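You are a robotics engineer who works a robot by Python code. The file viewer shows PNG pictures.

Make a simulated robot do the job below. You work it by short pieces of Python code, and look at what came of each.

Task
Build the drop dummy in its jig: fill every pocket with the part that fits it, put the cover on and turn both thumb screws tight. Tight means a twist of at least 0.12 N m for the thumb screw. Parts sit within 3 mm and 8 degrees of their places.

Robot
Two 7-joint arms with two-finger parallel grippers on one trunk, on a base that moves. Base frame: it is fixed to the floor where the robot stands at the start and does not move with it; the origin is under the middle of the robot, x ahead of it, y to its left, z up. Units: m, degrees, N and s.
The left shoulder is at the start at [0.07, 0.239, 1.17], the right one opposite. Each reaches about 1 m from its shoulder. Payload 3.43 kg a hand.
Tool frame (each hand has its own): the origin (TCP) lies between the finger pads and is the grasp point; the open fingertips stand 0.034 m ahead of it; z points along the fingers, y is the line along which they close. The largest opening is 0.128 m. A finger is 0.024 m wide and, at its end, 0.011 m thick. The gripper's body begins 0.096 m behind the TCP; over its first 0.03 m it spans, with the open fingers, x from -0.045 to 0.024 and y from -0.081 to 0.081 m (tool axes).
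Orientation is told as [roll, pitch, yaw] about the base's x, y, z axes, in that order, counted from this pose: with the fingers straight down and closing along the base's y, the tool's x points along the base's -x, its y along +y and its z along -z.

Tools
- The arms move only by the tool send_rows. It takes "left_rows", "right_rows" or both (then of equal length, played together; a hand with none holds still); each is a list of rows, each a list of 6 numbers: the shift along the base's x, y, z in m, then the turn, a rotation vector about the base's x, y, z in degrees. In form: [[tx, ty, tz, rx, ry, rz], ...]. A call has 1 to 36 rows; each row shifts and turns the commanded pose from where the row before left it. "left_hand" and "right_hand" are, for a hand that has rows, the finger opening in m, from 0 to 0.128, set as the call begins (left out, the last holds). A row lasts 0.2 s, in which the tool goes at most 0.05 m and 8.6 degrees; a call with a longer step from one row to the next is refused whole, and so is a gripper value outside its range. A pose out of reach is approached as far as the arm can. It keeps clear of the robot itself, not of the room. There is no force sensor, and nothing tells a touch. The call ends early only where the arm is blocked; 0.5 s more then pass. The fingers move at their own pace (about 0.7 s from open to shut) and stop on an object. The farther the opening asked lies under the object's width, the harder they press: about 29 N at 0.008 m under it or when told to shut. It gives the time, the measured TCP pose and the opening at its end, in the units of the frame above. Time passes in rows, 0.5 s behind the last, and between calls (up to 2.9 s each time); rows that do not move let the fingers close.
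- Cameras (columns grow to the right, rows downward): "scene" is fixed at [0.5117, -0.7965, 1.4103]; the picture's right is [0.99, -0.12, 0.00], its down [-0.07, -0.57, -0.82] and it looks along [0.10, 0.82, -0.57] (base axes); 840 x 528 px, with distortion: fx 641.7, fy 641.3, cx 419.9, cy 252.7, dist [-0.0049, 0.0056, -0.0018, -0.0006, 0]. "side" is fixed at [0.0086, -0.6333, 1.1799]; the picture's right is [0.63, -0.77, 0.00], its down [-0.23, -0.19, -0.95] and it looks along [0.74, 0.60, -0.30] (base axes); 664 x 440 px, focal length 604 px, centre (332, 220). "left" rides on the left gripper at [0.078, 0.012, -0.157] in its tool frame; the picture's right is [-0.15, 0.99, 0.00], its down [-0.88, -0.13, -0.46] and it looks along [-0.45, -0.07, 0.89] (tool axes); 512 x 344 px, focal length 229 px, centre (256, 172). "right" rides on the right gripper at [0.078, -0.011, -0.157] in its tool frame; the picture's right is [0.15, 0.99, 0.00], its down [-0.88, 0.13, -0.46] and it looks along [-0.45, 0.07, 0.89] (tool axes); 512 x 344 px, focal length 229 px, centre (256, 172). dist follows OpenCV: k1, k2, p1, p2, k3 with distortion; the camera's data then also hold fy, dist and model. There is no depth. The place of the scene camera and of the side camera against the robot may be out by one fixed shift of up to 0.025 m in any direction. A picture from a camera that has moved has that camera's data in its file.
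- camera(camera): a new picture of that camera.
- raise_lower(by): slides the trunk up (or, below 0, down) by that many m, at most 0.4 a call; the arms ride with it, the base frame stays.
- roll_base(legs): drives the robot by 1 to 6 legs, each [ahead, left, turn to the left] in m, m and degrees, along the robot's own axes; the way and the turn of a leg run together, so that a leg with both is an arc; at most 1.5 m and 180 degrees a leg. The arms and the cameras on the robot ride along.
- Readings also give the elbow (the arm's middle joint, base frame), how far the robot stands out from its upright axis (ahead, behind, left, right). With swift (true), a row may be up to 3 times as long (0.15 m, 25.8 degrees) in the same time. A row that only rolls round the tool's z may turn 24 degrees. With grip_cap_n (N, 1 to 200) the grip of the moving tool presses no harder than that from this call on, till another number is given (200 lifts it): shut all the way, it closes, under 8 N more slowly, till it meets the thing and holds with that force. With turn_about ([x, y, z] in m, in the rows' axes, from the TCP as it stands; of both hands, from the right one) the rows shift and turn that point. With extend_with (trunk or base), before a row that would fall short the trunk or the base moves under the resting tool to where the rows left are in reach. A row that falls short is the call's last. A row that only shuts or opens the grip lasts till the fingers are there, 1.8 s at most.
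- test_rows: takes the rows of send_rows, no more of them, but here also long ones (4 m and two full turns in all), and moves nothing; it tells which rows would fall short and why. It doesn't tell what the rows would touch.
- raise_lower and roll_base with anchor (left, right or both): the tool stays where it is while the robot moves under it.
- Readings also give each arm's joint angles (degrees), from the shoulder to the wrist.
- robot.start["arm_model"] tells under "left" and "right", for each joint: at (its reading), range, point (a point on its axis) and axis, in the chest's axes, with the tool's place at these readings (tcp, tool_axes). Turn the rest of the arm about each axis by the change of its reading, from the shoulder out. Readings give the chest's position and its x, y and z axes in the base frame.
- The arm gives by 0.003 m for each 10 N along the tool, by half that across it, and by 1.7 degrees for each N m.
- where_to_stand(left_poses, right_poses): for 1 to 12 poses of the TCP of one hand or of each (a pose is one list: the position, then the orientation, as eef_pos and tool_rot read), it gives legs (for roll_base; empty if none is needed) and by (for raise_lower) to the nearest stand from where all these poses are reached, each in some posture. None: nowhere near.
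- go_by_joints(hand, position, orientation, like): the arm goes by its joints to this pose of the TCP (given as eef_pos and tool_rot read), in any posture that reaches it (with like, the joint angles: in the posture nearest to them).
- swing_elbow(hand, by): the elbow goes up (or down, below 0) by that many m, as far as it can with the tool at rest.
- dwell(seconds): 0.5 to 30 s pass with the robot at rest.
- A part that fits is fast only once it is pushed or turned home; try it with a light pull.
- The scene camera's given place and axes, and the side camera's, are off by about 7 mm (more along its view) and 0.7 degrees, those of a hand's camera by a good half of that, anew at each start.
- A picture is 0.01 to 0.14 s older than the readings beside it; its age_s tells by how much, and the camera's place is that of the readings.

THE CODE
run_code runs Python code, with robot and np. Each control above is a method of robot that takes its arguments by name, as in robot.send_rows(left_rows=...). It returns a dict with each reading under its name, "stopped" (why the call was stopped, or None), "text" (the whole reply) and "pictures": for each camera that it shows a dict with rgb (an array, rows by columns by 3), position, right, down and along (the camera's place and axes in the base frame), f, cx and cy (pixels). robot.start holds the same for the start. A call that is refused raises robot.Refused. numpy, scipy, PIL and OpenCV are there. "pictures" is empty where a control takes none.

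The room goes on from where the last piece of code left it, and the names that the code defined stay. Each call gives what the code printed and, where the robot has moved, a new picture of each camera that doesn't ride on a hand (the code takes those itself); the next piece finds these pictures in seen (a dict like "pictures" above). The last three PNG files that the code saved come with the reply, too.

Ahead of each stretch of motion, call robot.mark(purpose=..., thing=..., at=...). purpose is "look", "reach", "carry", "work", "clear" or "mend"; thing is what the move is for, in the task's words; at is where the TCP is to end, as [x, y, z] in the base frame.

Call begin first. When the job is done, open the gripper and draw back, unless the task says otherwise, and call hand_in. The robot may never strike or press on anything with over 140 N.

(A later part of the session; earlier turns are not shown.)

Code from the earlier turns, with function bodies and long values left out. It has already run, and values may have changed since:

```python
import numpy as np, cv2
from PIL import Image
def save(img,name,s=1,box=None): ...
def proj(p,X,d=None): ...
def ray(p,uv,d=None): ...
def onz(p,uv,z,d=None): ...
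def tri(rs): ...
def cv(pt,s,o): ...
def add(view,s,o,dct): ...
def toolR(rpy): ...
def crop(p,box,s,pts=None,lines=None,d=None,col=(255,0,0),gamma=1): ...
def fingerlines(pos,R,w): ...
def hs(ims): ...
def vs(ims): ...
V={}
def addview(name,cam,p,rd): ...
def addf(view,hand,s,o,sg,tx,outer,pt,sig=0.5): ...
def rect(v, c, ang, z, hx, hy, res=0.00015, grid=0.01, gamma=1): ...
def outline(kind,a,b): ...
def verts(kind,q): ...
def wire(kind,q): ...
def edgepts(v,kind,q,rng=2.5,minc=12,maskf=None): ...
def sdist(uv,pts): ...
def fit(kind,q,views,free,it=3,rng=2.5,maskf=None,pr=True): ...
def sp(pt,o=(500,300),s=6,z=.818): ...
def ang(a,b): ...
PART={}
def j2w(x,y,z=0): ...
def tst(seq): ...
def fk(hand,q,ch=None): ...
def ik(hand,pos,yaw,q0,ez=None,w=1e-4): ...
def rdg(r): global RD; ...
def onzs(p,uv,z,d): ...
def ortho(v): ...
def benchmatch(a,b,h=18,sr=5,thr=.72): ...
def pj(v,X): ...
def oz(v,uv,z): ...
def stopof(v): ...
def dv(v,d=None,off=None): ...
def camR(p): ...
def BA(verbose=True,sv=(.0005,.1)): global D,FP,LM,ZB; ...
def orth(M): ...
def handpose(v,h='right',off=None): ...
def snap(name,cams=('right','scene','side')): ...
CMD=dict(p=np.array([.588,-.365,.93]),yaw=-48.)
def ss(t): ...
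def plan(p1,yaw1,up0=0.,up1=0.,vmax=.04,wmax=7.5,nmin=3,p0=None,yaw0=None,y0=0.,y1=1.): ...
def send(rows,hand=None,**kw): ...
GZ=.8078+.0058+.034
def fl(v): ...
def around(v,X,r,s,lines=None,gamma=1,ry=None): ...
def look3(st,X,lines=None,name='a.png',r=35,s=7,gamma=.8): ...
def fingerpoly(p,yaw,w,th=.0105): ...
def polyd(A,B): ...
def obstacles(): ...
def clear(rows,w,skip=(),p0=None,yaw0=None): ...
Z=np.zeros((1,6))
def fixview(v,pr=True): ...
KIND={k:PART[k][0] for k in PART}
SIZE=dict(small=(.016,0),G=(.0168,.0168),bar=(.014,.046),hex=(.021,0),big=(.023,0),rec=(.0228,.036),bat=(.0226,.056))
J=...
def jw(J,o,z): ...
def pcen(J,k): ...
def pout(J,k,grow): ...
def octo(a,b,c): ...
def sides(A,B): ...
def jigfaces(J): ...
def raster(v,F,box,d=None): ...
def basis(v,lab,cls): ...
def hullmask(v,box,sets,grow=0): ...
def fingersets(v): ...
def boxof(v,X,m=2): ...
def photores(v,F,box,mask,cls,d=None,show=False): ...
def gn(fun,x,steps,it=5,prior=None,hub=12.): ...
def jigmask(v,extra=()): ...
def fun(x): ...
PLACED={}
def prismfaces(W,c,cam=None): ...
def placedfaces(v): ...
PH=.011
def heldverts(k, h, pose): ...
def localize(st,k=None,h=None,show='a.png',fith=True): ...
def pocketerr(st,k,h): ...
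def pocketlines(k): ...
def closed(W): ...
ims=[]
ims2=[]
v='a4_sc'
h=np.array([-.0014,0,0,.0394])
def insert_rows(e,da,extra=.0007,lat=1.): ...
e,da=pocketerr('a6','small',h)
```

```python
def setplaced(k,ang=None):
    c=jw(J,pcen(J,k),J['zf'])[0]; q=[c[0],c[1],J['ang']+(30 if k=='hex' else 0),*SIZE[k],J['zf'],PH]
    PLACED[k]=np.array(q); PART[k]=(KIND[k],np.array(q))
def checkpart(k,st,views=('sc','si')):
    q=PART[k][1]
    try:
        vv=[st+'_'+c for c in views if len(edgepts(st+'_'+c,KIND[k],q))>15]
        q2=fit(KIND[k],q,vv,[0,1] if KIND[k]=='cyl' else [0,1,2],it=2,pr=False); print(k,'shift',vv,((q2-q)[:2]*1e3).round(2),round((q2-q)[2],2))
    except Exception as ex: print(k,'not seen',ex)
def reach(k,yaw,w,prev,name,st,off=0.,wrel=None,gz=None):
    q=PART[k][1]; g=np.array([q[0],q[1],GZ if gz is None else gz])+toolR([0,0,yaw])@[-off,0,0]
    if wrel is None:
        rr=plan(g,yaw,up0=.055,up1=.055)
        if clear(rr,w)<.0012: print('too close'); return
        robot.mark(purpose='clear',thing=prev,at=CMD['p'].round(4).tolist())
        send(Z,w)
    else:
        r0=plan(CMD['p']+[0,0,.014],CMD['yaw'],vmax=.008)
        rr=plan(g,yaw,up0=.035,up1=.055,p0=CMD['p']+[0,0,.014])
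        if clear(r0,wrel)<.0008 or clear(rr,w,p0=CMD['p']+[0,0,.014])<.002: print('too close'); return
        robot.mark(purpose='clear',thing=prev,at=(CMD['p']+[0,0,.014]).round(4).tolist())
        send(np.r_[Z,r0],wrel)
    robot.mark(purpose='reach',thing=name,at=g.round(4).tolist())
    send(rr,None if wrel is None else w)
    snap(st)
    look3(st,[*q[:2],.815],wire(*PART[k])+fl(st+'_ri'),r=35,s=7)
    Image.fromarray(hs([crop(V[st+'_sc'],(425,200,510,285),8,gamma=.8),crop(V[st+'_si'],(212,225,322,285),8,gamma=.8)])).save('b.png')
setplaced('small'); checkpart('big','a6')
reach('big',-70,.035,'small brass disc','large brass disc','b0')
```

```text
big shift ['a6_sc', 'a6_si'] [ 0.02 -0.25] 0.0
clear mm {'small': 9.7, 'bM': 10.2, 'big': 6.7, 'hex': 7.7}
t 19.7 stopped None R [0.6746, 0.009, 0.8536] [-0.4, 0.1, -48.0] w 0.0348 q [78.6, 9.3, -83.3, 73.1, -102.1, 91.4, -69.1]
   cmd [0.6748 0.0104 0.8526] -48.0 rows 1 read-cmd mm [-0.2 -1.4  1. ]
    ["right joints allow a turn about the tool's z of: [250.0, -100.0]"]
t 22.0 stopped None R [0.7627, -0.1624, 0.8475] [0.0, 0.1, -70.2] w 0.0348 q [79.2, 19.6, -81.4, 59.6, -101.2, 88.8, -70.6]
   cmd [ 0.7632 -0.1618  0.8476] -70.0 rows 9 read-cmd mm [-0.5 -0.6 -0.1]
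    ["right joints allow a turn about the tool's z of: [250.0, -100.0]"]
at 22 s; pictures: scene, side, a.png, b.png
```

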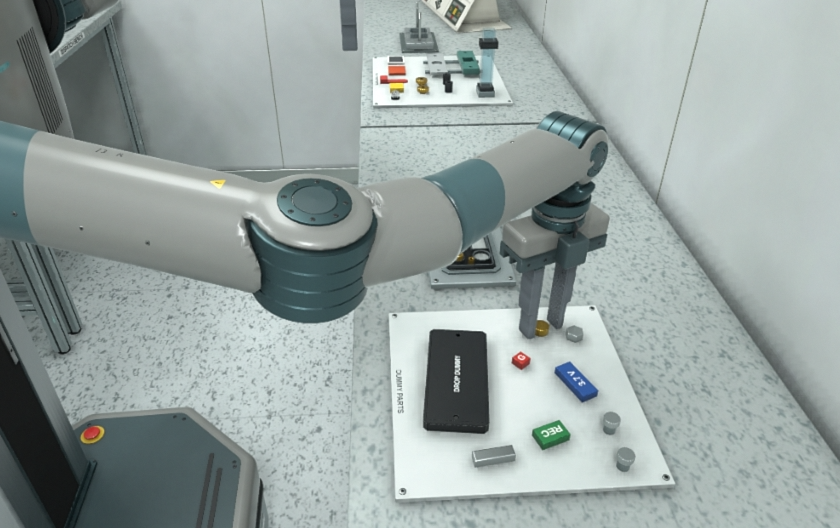

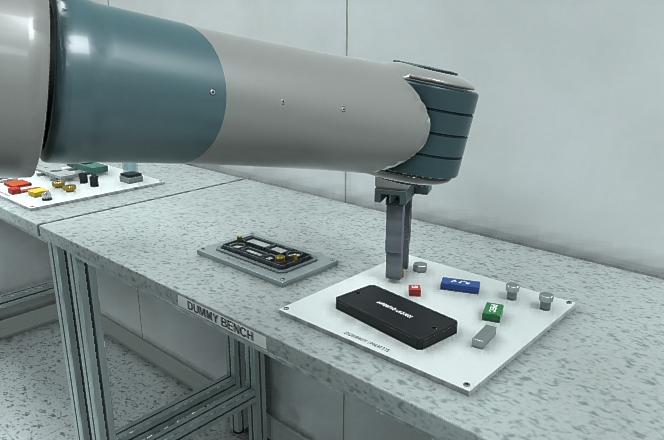

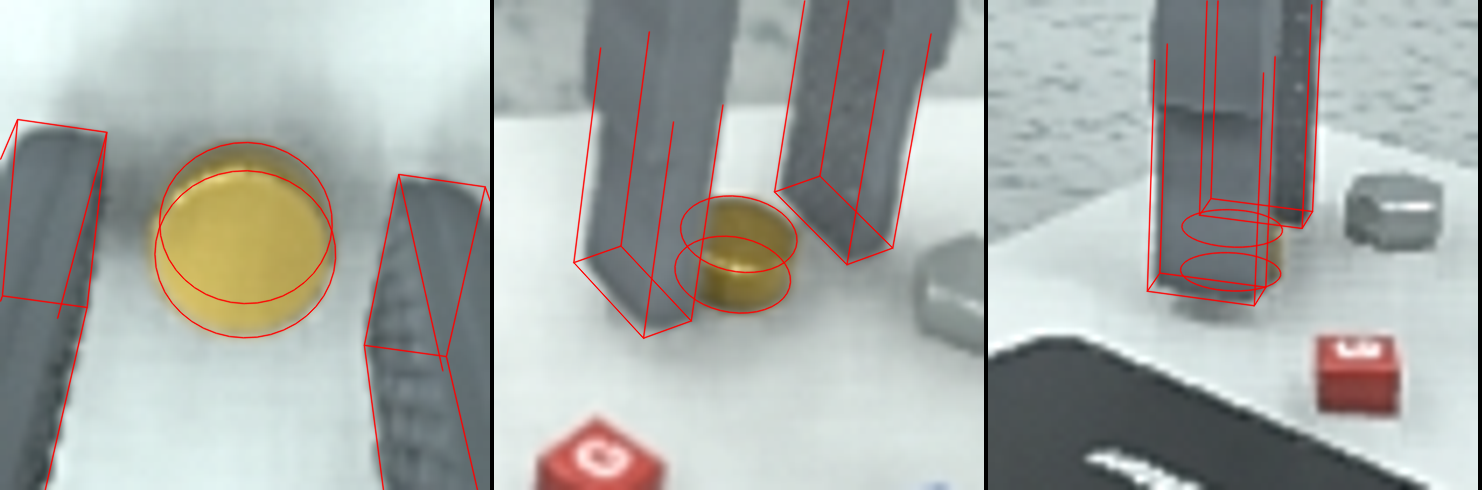

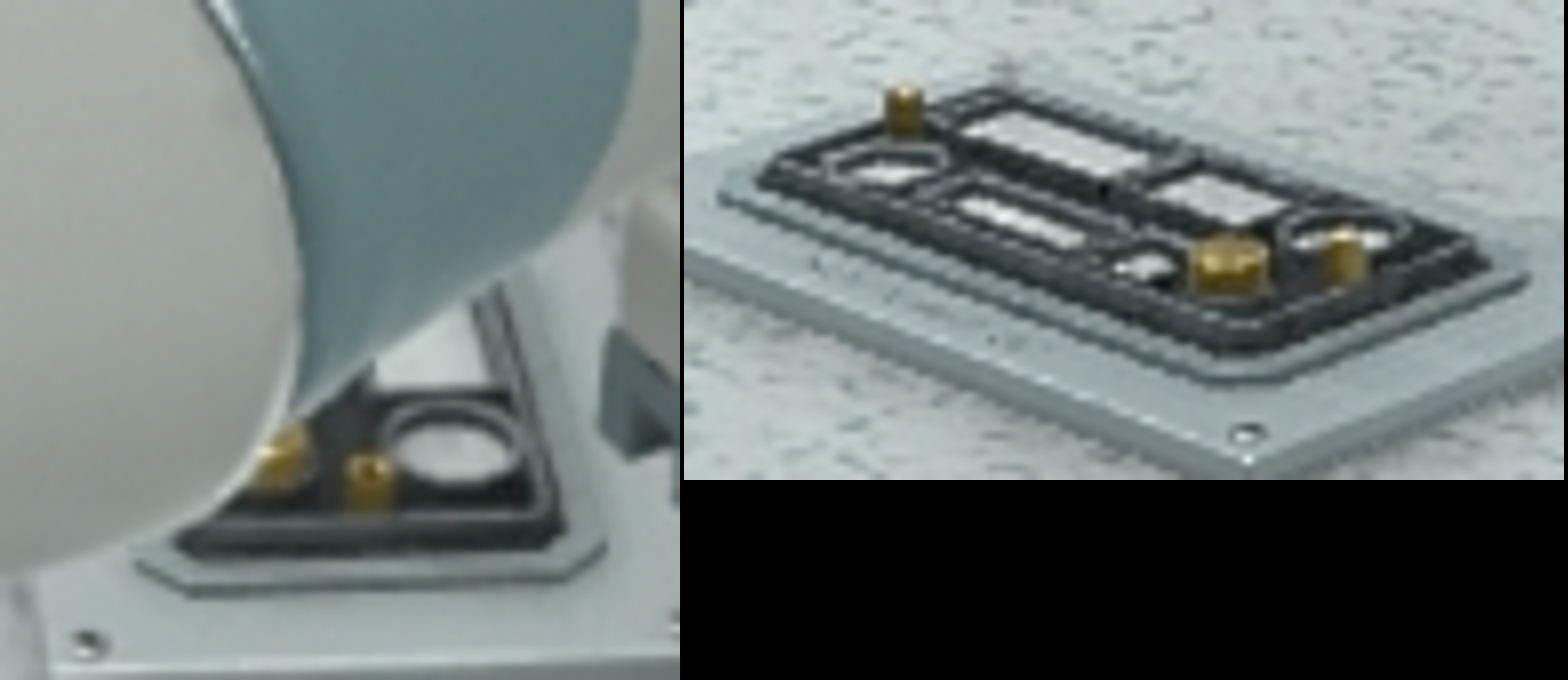

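```python
def heldfit(st,k,h,fr=None):
    v=st+'_ri'; pose=handpose(v); W=heldverts(k,h,pose); b2=boxof(v,W,6); m2=hullmask(v,b2,[W],3)&~hullmask(v,b2,fingersets(v),1); cam=V[v]['position']
    fr=fr or ([0,1] if KIND[k]=='cyl' else [0,1,2]); x0,y0,x1,y1=b2; I=V[v]['rgb'][y0:y1,x0:x1].astype(np.float32)[m2]
    gy,gx=np.mgrid[-1:1:1j*(y1-y0),-1:1:1j*(x1-x0)]
    def mk(x): hh=np.array(h,float);hh[fr]=x;return hh
    def fun(x):
        B=basis(v,raster(v,prismfaces(heldverts(k,mk(x),pose),12,cam),b2),[0,12,13,14])
        A=np.concatenate([B,np.stack([B[...,0]*gy,B[...,0]*gx,B[...,0]*gy*gy,B[...,1]*gy],-1)],-1)[m2]
        co=np.linalg.solve(A.T@A+1e-2*np.eye(A.shape[1]),A.T@I); return (A@co-I).ravel()
    x,rms,sd=gn(fun,np.array(h)[fr],np.array([.0002,.0002,.6])[fr],it=6,prior=np.array([.002,.0003,1])[fr]/3)
    h=mk(x); print('held(tray)',np.round(h,4),'rms',round(rms,1)); return h
def clearheld(rows,k,h):
    p=CMD['p'].copy(); y=CMD['yaw']; ob=obstacles(); best={}
    for r in rows:
        for _ in range(4):
            p=p+r[:3]/4;y+=r[5]/4; W=heldverts(k,h,(p,toolR([0,0,y]))); zb=W[:,2].min()
            if zb>.85: continue
            for o,(poly,top) in ob.items():
                if o==k or np.linalg.norm(poly.mean(0)-p[:2])>.15: continue
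                best[o]=min(best.get(o,1),max(polyd(W[:len(W)//2,:2],poly),zb-top))
    print('held clear mm',{o:round(float(v)*1e3,1) for o,v in best.items() if v<.012}); return min(best.values())
BIAS=np.array([.0002,-.0003,-.0002])   # true minus commanded, seen at the jig
def carry(k,yaw,name,st,st2,off=0.,hov=.007):
    global h
    robot.mark(purpose='reach',thing=name,at=CMD['p'].round(4).tolist())
    r=send(Z,0,grip_cap_n=15); snap(st); w=r['right_width']
    if abs(w-SIZE[k][0])>.003: print('odd width'); look3(st,CMD['p']-[0,0,.034]); return
    pos,R=handpose(st+'_ri')
    h=heldfit(st,k,np.array([off,0,0,(pos[2]+CMD['p'][2]-.0002)/2-.8079]))
    t=jw(J,pcen(J,k),J['zf'])[0]-toolR([0,0,yaw])@[h[0],0,h[3]]-BIAS
    rr=plan(t+[0,0,hov],yaw,up0=.06,up1=.06)
    if min(clear(rr,w,skip=(k,)),clearheld(rr,k,h))<.002: print('too close'); return
    robot.mark(purpose='carry',thing=name,at=t.round(4).tolist())
    send(rr); snap(st2)
    hj=localize(st2,k,h); pocketerr(st2,k,h); pocketerr(st2,k,hj)
    ims=[around(st+'_ri',handpose(st+'_ri')[0]-[0,0,.034],30,8,closed(heldverts(k,h,handpose(st+'_ri'))),.8,ry=38)]
    ims+=[around(st2+'_'+c,handpose(st2+'_ri')[0]-[0,0,.034],30,8,closed(heldverts(k,h,handpose(st2+'_ri')))+pocketlines(k),.8,ry=38) for c in('ri','sc')]
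    Image.fromarray(hs(ims)).save('a.png')
    return hj
heldfit('a3','small',np.array([-.001,0,0,.0394]))
hj=carry('big',-101,'large brass disc','b1','b2')
```

```text
held(tray) [-0.0004  0.      0.      0.0394] rms 11.3
t 22.9 stopped None R [0.7634, -0.1625, 0.8464] [-0.1, 0.0, -70.2] w 0.0219 q [79.2, 19.4, -81.5, 59.3, -101.2, 88.8, -70.7]
   cmd [ 0.7632 -0.1618  0.8476] -70.0 rows 1 read-cmd mm [ 0.2 -0.7 -1.2]
    ["right joints allow a turn about the tool's z of: [250.0, -100.0]"]
held(tray) [ 0.0009 -0.      0.      0.039 ] rms 15.2
clear mm {'hex': 9.5, 'small': 6.7, 'bM': 3.4}
held clear mm {'bM': 9.4}
t 25.5 stopped None R [0.7135, 0.0115, 0.859] [0.3, 0.3, -101.0] w 0.0219 q [78.6, 6.1, -80.3, 63.2, -104.2, 91.8, -23.1]
   cmd [0.7141 0.0114 0.8599] -101.0 rows 10 read-cmd mm [-0.6  0.1 -0.9]
    ["right joints allow a turn about the tool's z of: [200.0, -140.0]"]
off [-0.67 -0.66 -0.58] [-0.16 -0.   -0.07] rms 22.9 true-cmd [-1.23 -0.62 -1.49] rpy [ 2.6000e-01  5.0000e-02 -1.0108e+02]
held [ 0.0006 -0.      0.      0.039 ] rms 17.0 [0. 0.]
part-pocket mm [-1.29 -0.32  5.71] deg 0
part-pocket mm [-1.33 -0.65  5.71] deg 0
at 25 s; pictures: scene, side, a.png
```

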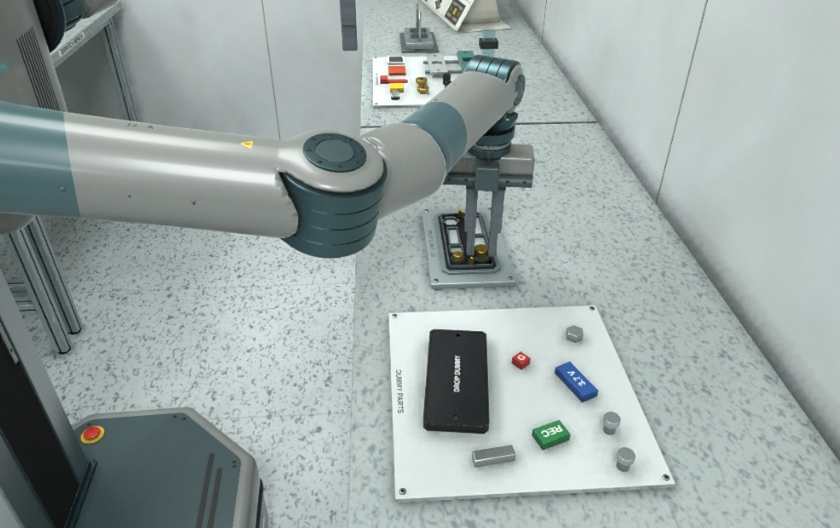

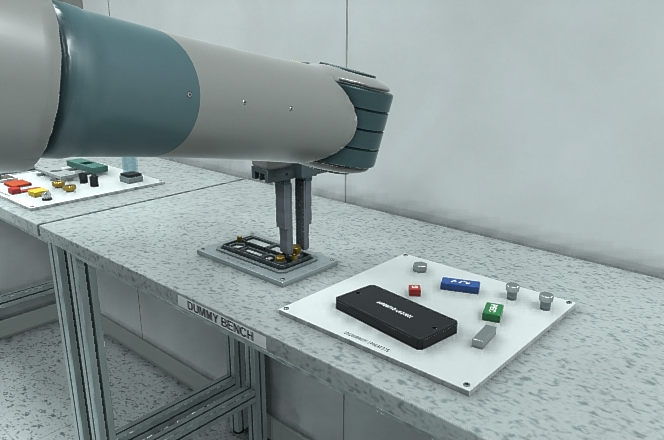

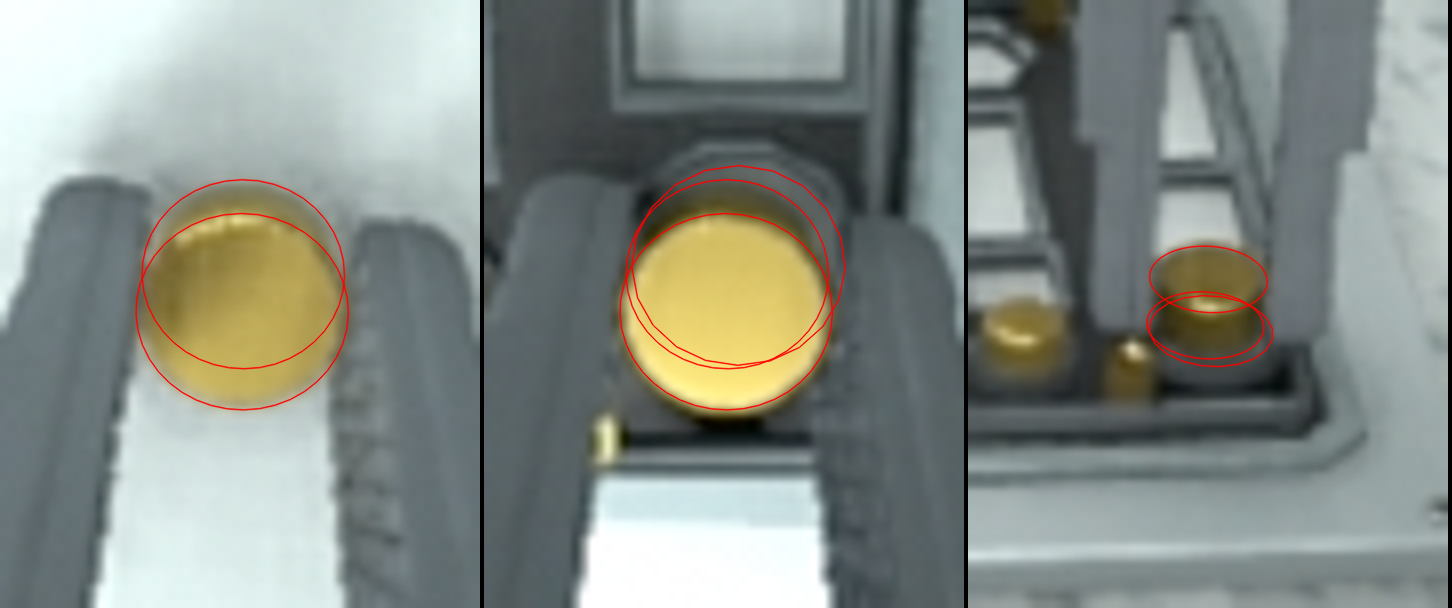

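```python
def insert_rows(e,da,extra=.0007,lat=1.):
    dz=-e[2]-extra; l=-e[:2]*lat; d1=-max(0,e[2]-.0047)
    r=dz-d1
    return np.array([[*(l*.8),d1*.4,0,0,-da*.8],[*(l*.2),d1*.6,0,0,-da*.2],[0,0,r*.3,0,0,0],[0,0,r*.45,0,0,0],[0,0,r*.25,0,0,0]])
def insert(k,h,st,st2,**kw):
    e,da=pocketerr(st,k,h); send(insert_rows(e,da,**kw)); snap(st2)
    h2=localize(st2,k,h); pocketerr(st2,k,h)
    ims=[around(st2+'_'+c,handpose(st2+'_ri')[0]-[0,0,.034],30,8,closed(heldverts(k,h,handpose(st2+'_ri')))+pocketlines(k),.8,ry=38) for c in('ri','sc','si')]
    Image.fromarray(hs(ims)).save('a.png')
h=(h+hj)/2
insert('big',h,'b2','b3')
```

```text
part-pocket mm [-1.31 -0.48  5.71] deg 0
t 27.0 stopped None R [0.7152, 0.011, 0.8541] [-0.2, 0.0, -101.0] w 0.0219 q [78.3, 5.3, -80.5, 61.3, -104.2, 91.5, -24.2]
   cmd [0.7154 0.0119 0.8535] -101.0 rows 5 read-cmd mm [-0.2 -0.9  0.6]
    ["right joints allow a turn about the tool's z of: [200.0, -140.0]"]
off [-0.47 -0.09 -0.9 ] [-0.15 -0.01 -0.05] rms 19.5 true-cmd [-0.54 -0.84 -0.51] rpy [-8.0000e-02 -1.7000e-01 -1.0108e+02]
held [0.0006 0.     0.     0.039 ] rms 16.6 [0. 0.]
part-pocket mm [ 0.43 -0.32  0.28] deg 0
at 27 s; pictures: scene, side, a.png
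```

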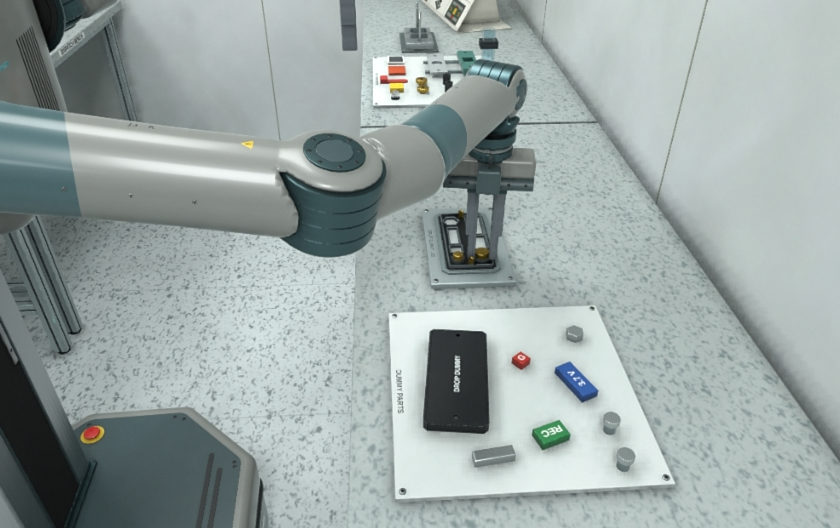

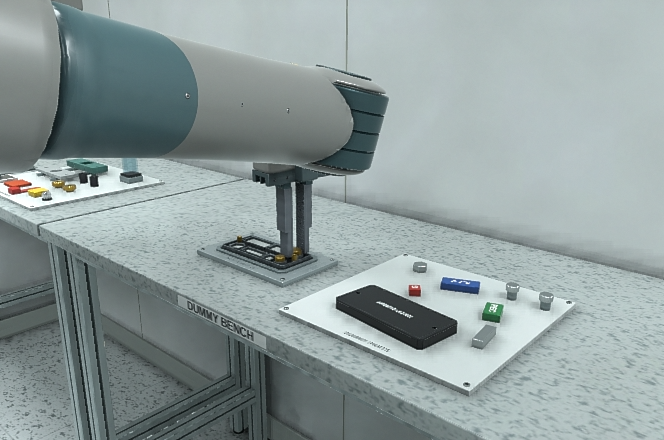

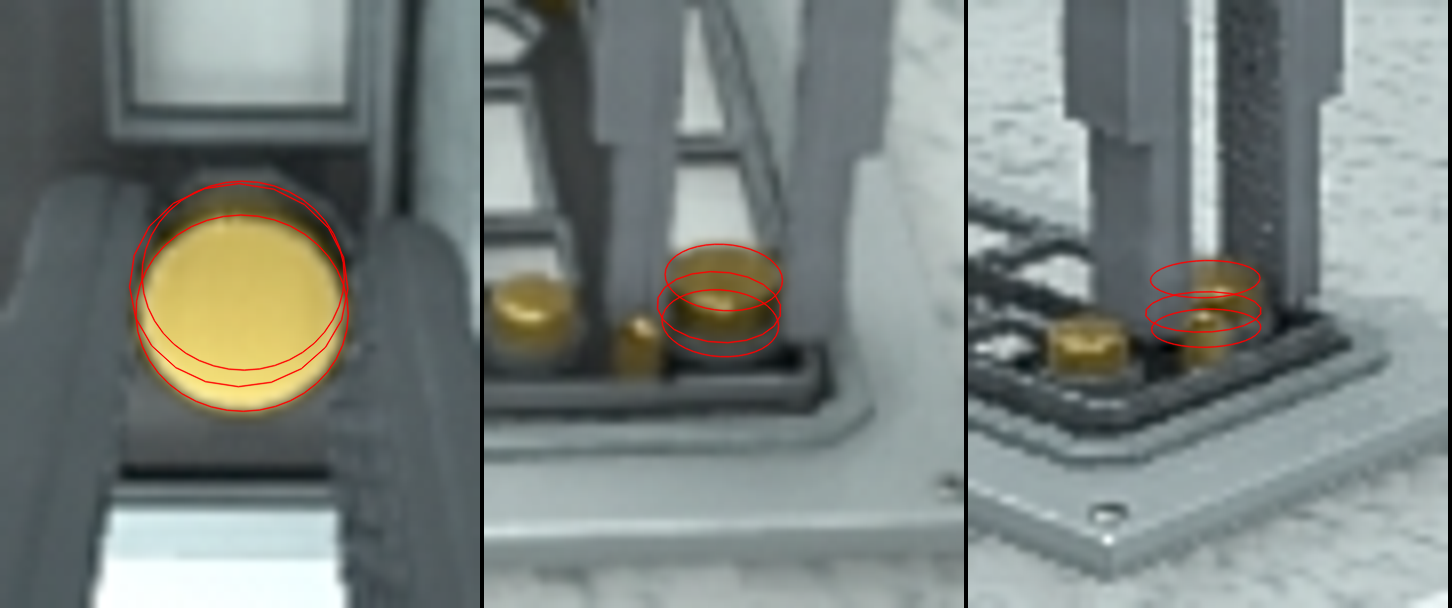

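```python
setplaced('big'); checkpart('hex','b3')
q=fit('hex',PART['hex'][1],['b3_sc','b3_si','scene','side','a0_ri','a1_ri'],[0,1,2,3],it=3); PART['hex']=('hex',q)
reach('hex',q[2]-60-90,.030,'large brass disc','steel hexagon','c0')
```

```text
hex shift ['b3_sc', 'b3_si'] [-0.02 -0.17] 0.51
hex [0.806, -0.1784, 50.7852, 0.0209, 0.0, 0.808, 0.0106] n [39, 27, 39, 27, 49, 0] rms 0.15
clear mm {'big': 2.9, 'small': 3.9, 'bM': 3.8, 'hex': 4.9}
t 28.0 stopped None R [0.7169, 0.0116, 0.8529] [-0.2, -0.1, -101.0] w 0.0322 q [78.4, 5.2, -80.6, 61.0, -104.2, 91.6, -24.3]
   cmd [0.7154 0.0119 0.8535] -101.0 rows 1 read-cmd mm [ 1.5 -0.3 -0.6]
    ["right joints allow a turn about the tool's z of: [200.0, -140.0]"]
t 30.3 stopped None R [0.8065, -0.1791, 0.8467] [0.0, 0.0, -99.1] w 0.0297 q [80.2, 13.3, -80.2, 41.4, -102.0, 87.5, -53.4]
   cmd [ 0.806  -0.1784  0.8476] -99.21 rows 9 read-cmd mm [ 0.5 -0.7 -0.9]
    ["right joints allow a turn about the tool's z of: [230.0, -110.0]"]
at 30 s; pictures: scene, side, a.png, b.png
```

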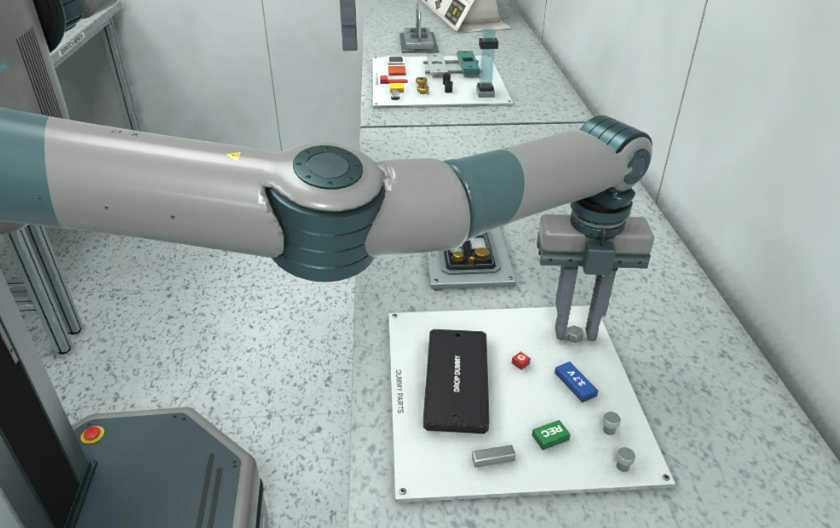

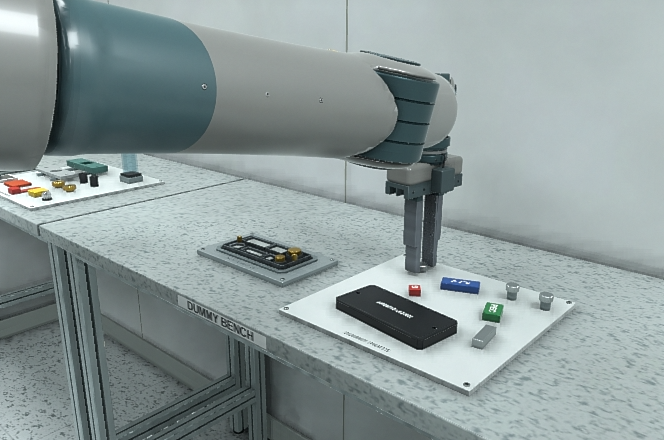

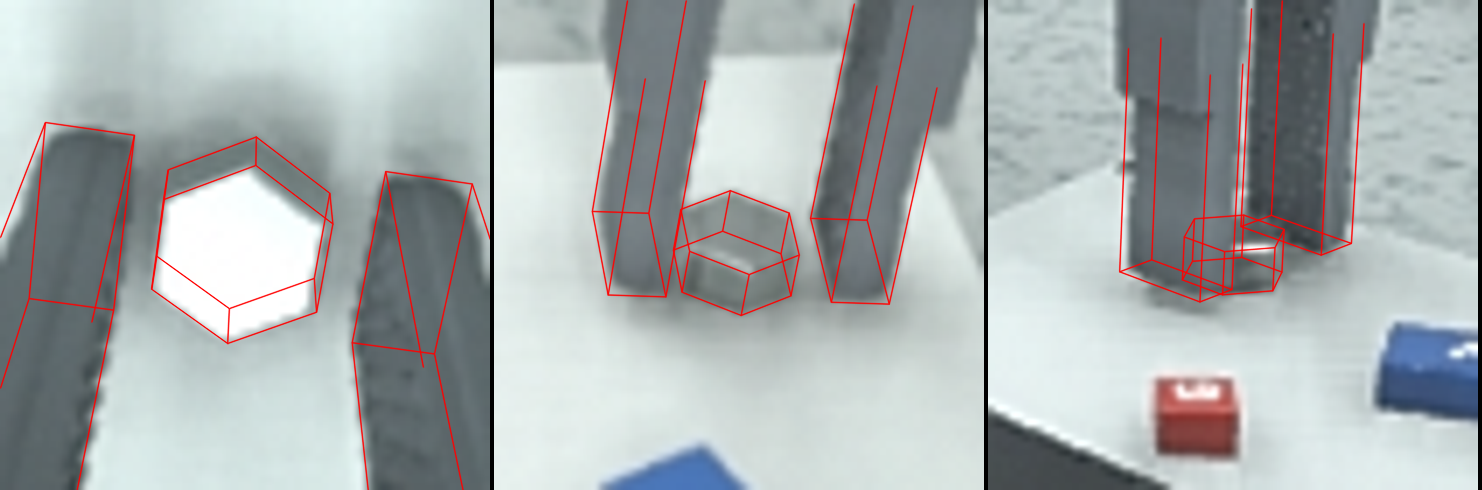

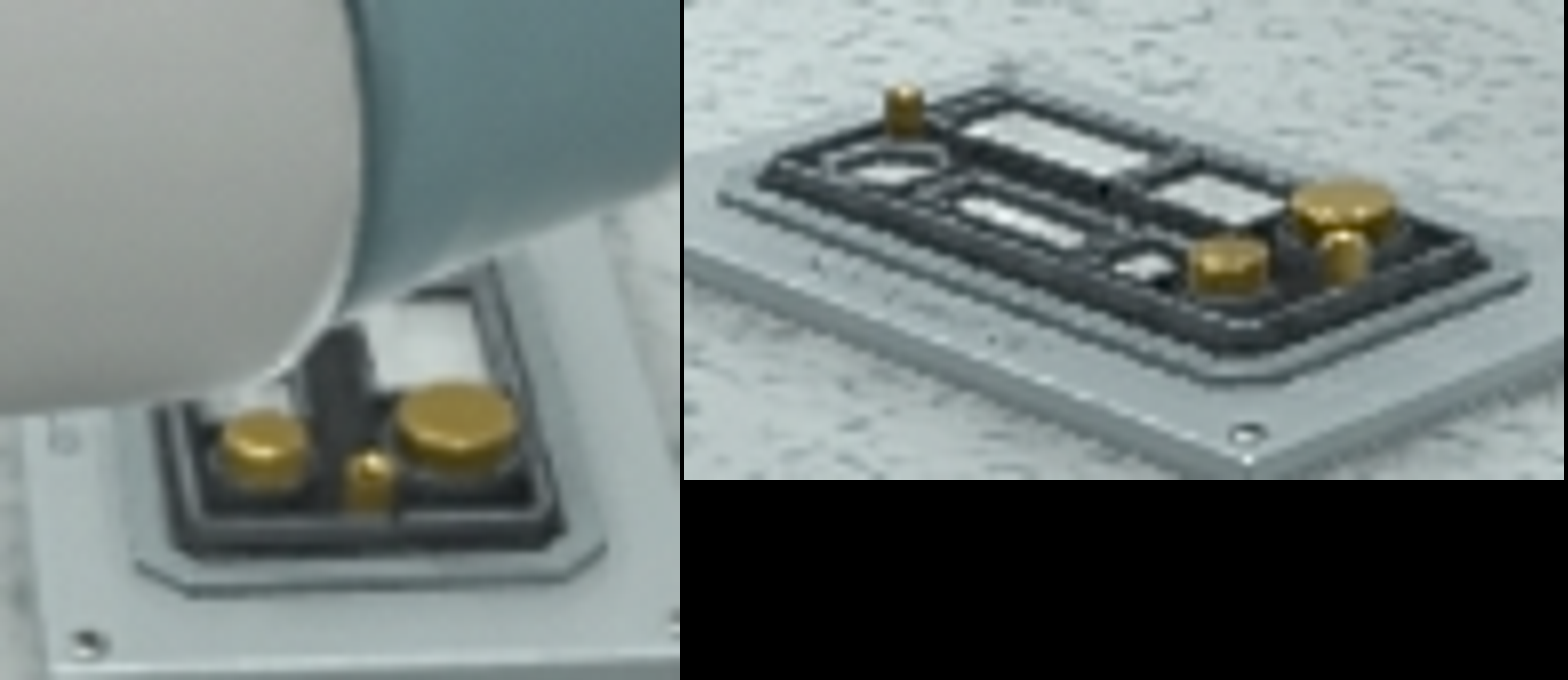

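```python
BIAS=np.array([-.0004,-.0005,-.0007])
hj=carry('hex',J['ang']-30-90,'steel hexagon','c1','c2')
```

```text
t 31.9 stopped None R [0.8065, -0.1786, 0.8464] [-0.1, -0.1, -99.1] w 0.0201 q [80.2, 13.1, -80.2, 41.0, -102.0, 87.7, -53.6]
   cmd [ 0.806  -0.1784  0.8476] -99.21 rows 1 read-cmd mm [ 0.5 -0.2 -1.2]
    ["right joints allow a turn about the tool's z of: [230.0, -110.0]"]
held(tray) [-2.000e-04 -2.000e-04 -5.137e-01  3.900e-02] rms 15.5
clear mm {'bP': 6.0}
held clear mm {'bP': 8.4}
t 35.0 stopped None R [0.6807, 0.1187, 0.8595] [-0.1, 0.2, -122.8] w 0.0201 q [78.8, -5.9, -80.7, 56.4, -105.1, 92.0, 3.8]
   cmd [0.6824 0.1185 0.8603] -122.98 rows 13 read-cmd mm [-1.7  0.2 -0.8]
    ["right joints allow a turn about the tool's z of: [170.0, -170.0]"]
off [ 0.01 -0.47 -0.09] [ 0.03 -0.06 -0.04] rms 16.4 true-cmd [-1.89 -0.06 -0.82] rpy [-1.2000e-01  2.0000e-01 -1.2291e+02]
held [ 4.000e-04 -1.000e-04 -7.408e-01  3.900e-02] rms 23.6 [0.    0.    0.285]
part-pocket mm [-1.67  0.72  6.88] deg 0.59
part-pocket mm [-1.28  1.08  6.88] deg 0.81
at 35 s; pictures: scene, side, a.png
```

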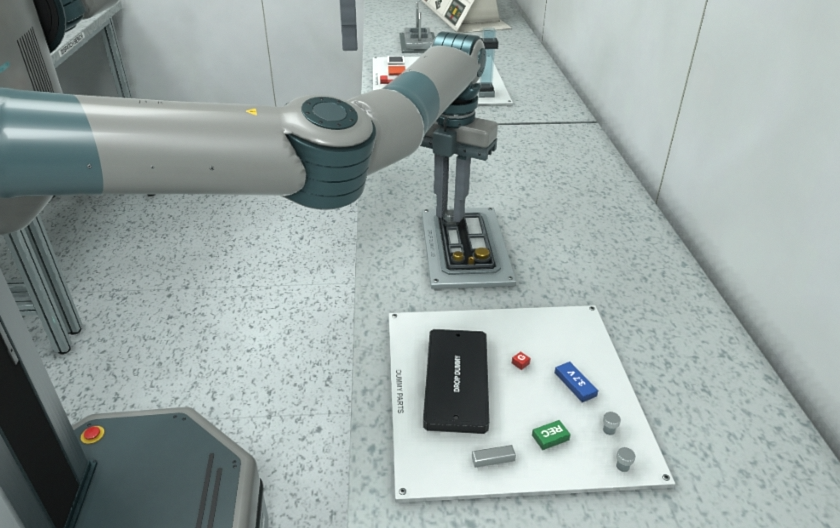

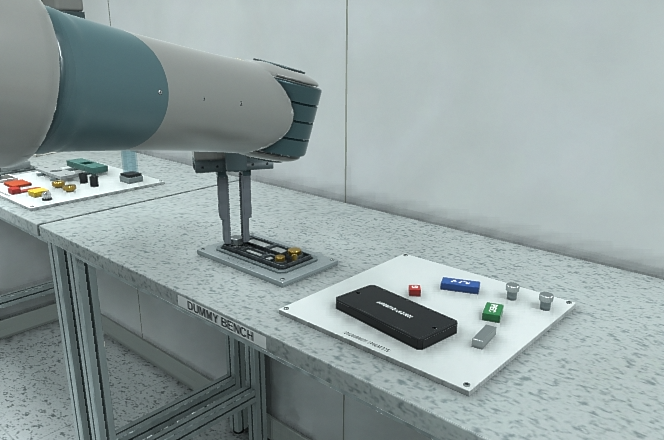

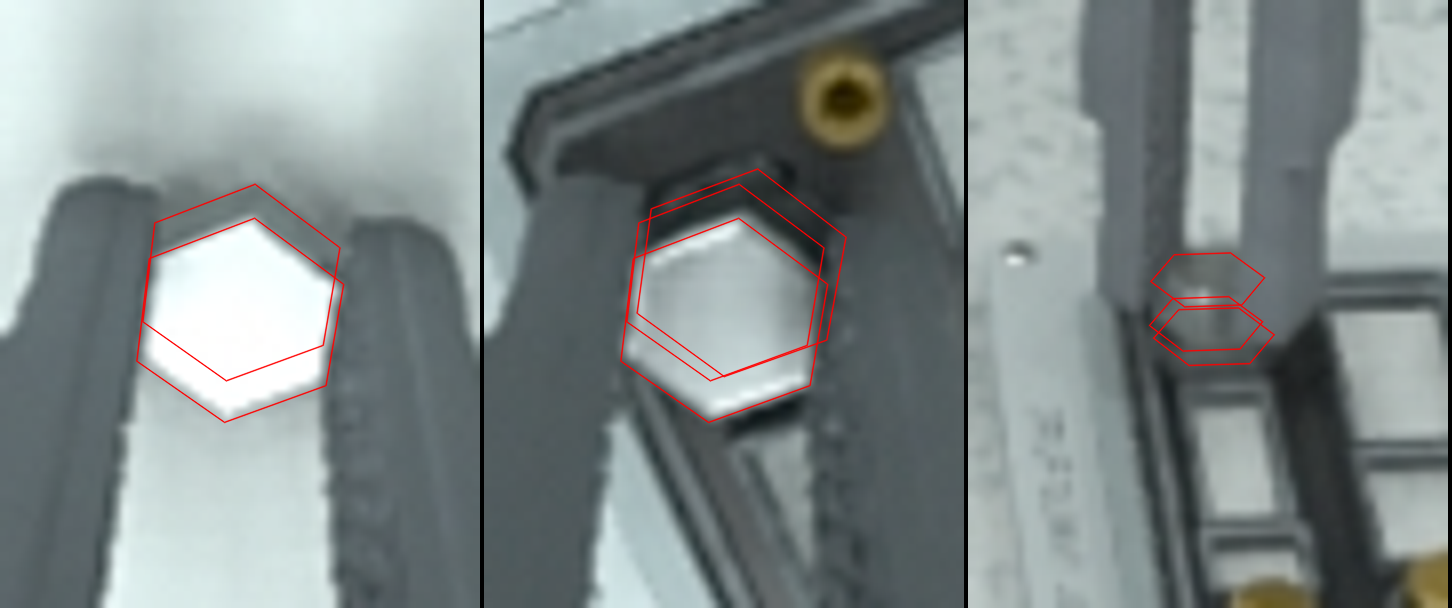

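```python
r=robot.camera(camera='right'); print({k:v for k,v in r.items() if k!='pictures'})
snap('c2b'); hj=localize('c2b','hex',h); pocketerr('c2b','hex',h)
```

```text
{'stopped': None, 'text': 'taken', 'taken': ''}
off [ 0.01 -0.45 -0.11] [ 0.   -0.06 -0.04] rms 16.3 true-cmd [-1.9  -0.04 -0.85] rpy [-1.0000e-01  1.8000e-01 -1.2291e+02]
held [ 4.000e-04 -1.000e-04 -7.134e-01  3.900e-02] rms 23.4 [0.000e+00 1.000e-04 2.817e-01]
part-pocket mm [-1.67  0.73  6.85] deg 0.58
at 35 s; pictures: none, as the robot has not moved
```

```python
h=np.array([.0001,0,-.2,.039])
insert('hex',h,'c2','c3',lat=.9,extra=.0005)
```

```text
part-pocket mm [-1.35  0.81  6.85] deg 0.27
t 36.1 stopped None R [0.682, 0.1179, 0.8557] [-0.3, 0.1, -123.2] w 0.0201 q [78.4, -6.0, -80.8, 55.5, -105.2, 91.6, 3.7]
   cmd [0.6836 0.1178 0.853 ] -123.26 rows 5 read-cmd mm [-1.6  0.1  2.7]
    ["right joints allow a turn about the tool's z of: [170.0, -170.0]"]
off [-0.25 -0.49 -0.3 ] [ 0.01  0.02 -0.03] rms 17.0 true-cmd [-1.93 -0.34  2.24] rpy [-3.0000e-01  7.0000e-02 -1.2333e+02]
held [ 3.000e-04  0.000e+00 -4.778e-01  3.900e-02] rms 23.9 [0.000e+00 1.000e-04 2.659e-01]
part-pocket mm [-0.32 -0.21  2.57] deg -0.14
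at 36 s; pictures: scene, side, a.png
```

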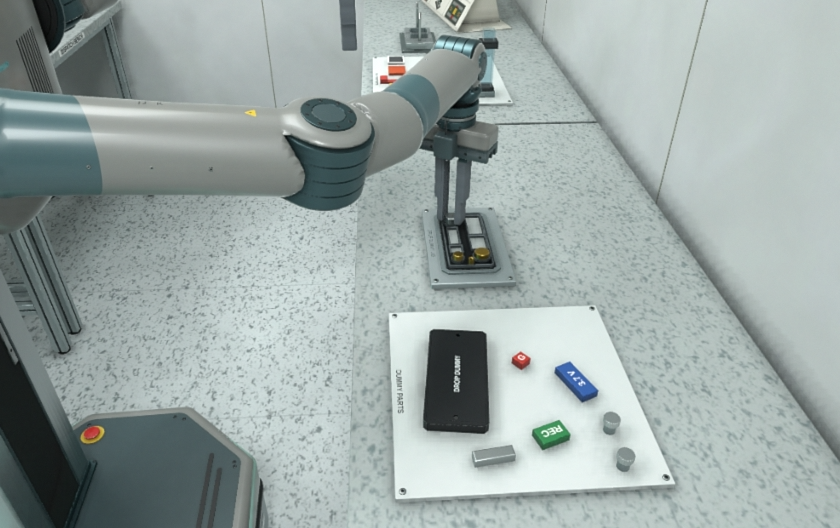

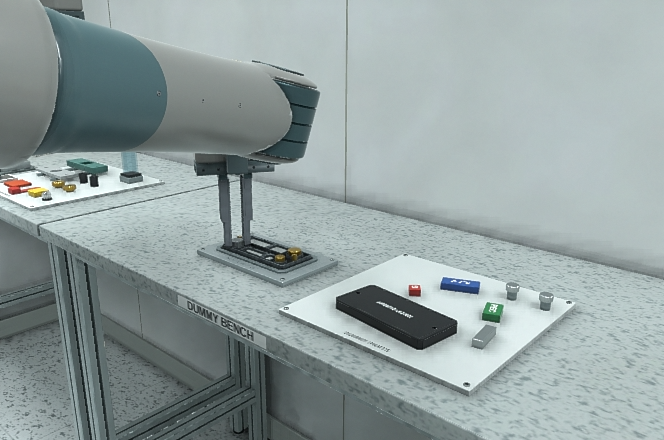

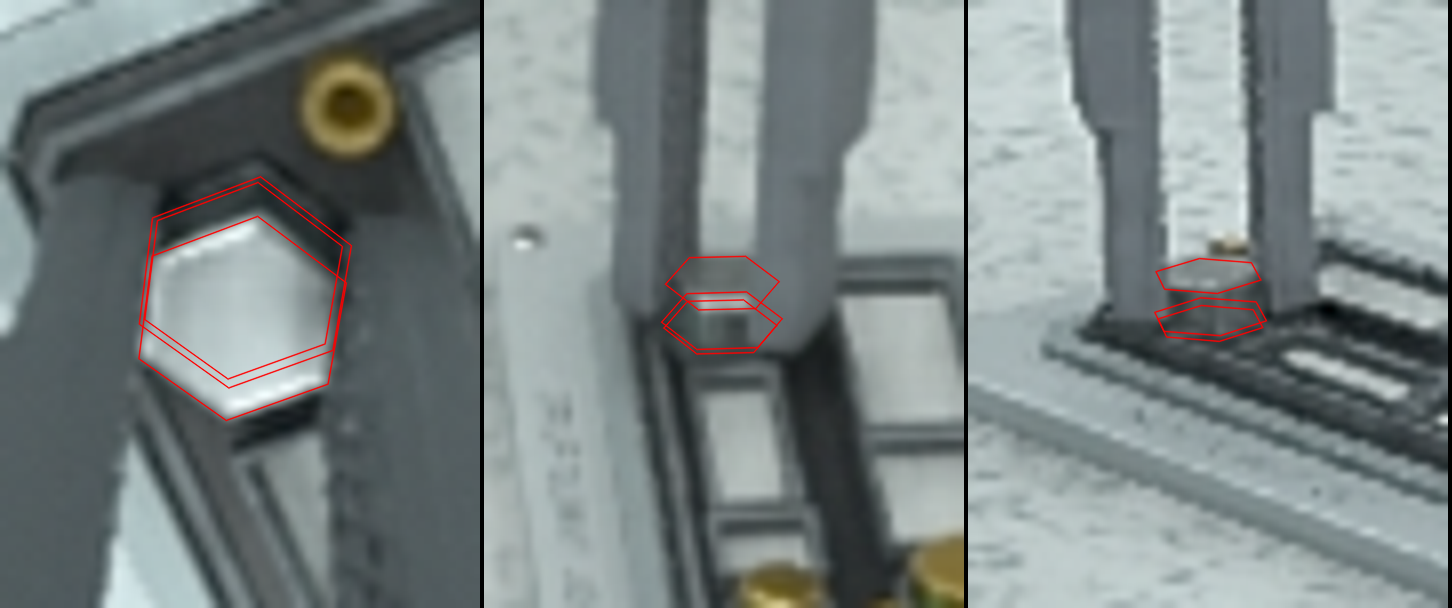

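```python
X=jw(J,pcen(J,'hex'),.82)[0]
def outerl(k):
    o=jw(J,pout(J,k,.0027),J['zw']); return [np.r_[o,o[:1]]]
Image.fromarray(vs([hs([around(v,X,24,14,None,.5) for v in('c2_ri','c3_ri')]),hs([around(v,X,24,14,outerl('hex')+pocketlines('hex'),.5) for v in('c2_ri','c3_ri')])])).save('a.png')
Image.fromarray(vs([hs([around(v,X,17,14,None,.6) for v in('scene','c2_sc','c3_sc')]),hs([around(v,X,17,14,None,.6) for v in('side','c2_si','c3_si')])])).save('b.png')
Image.fromarray(rect('a4_ri',X,J['ang'],J['zw'],.02,.02,res=.00005,grid=.005,gamma=.6)).save('c.png')
```

```text
at 36 s; pictures: a.png, b.png, c.png
```

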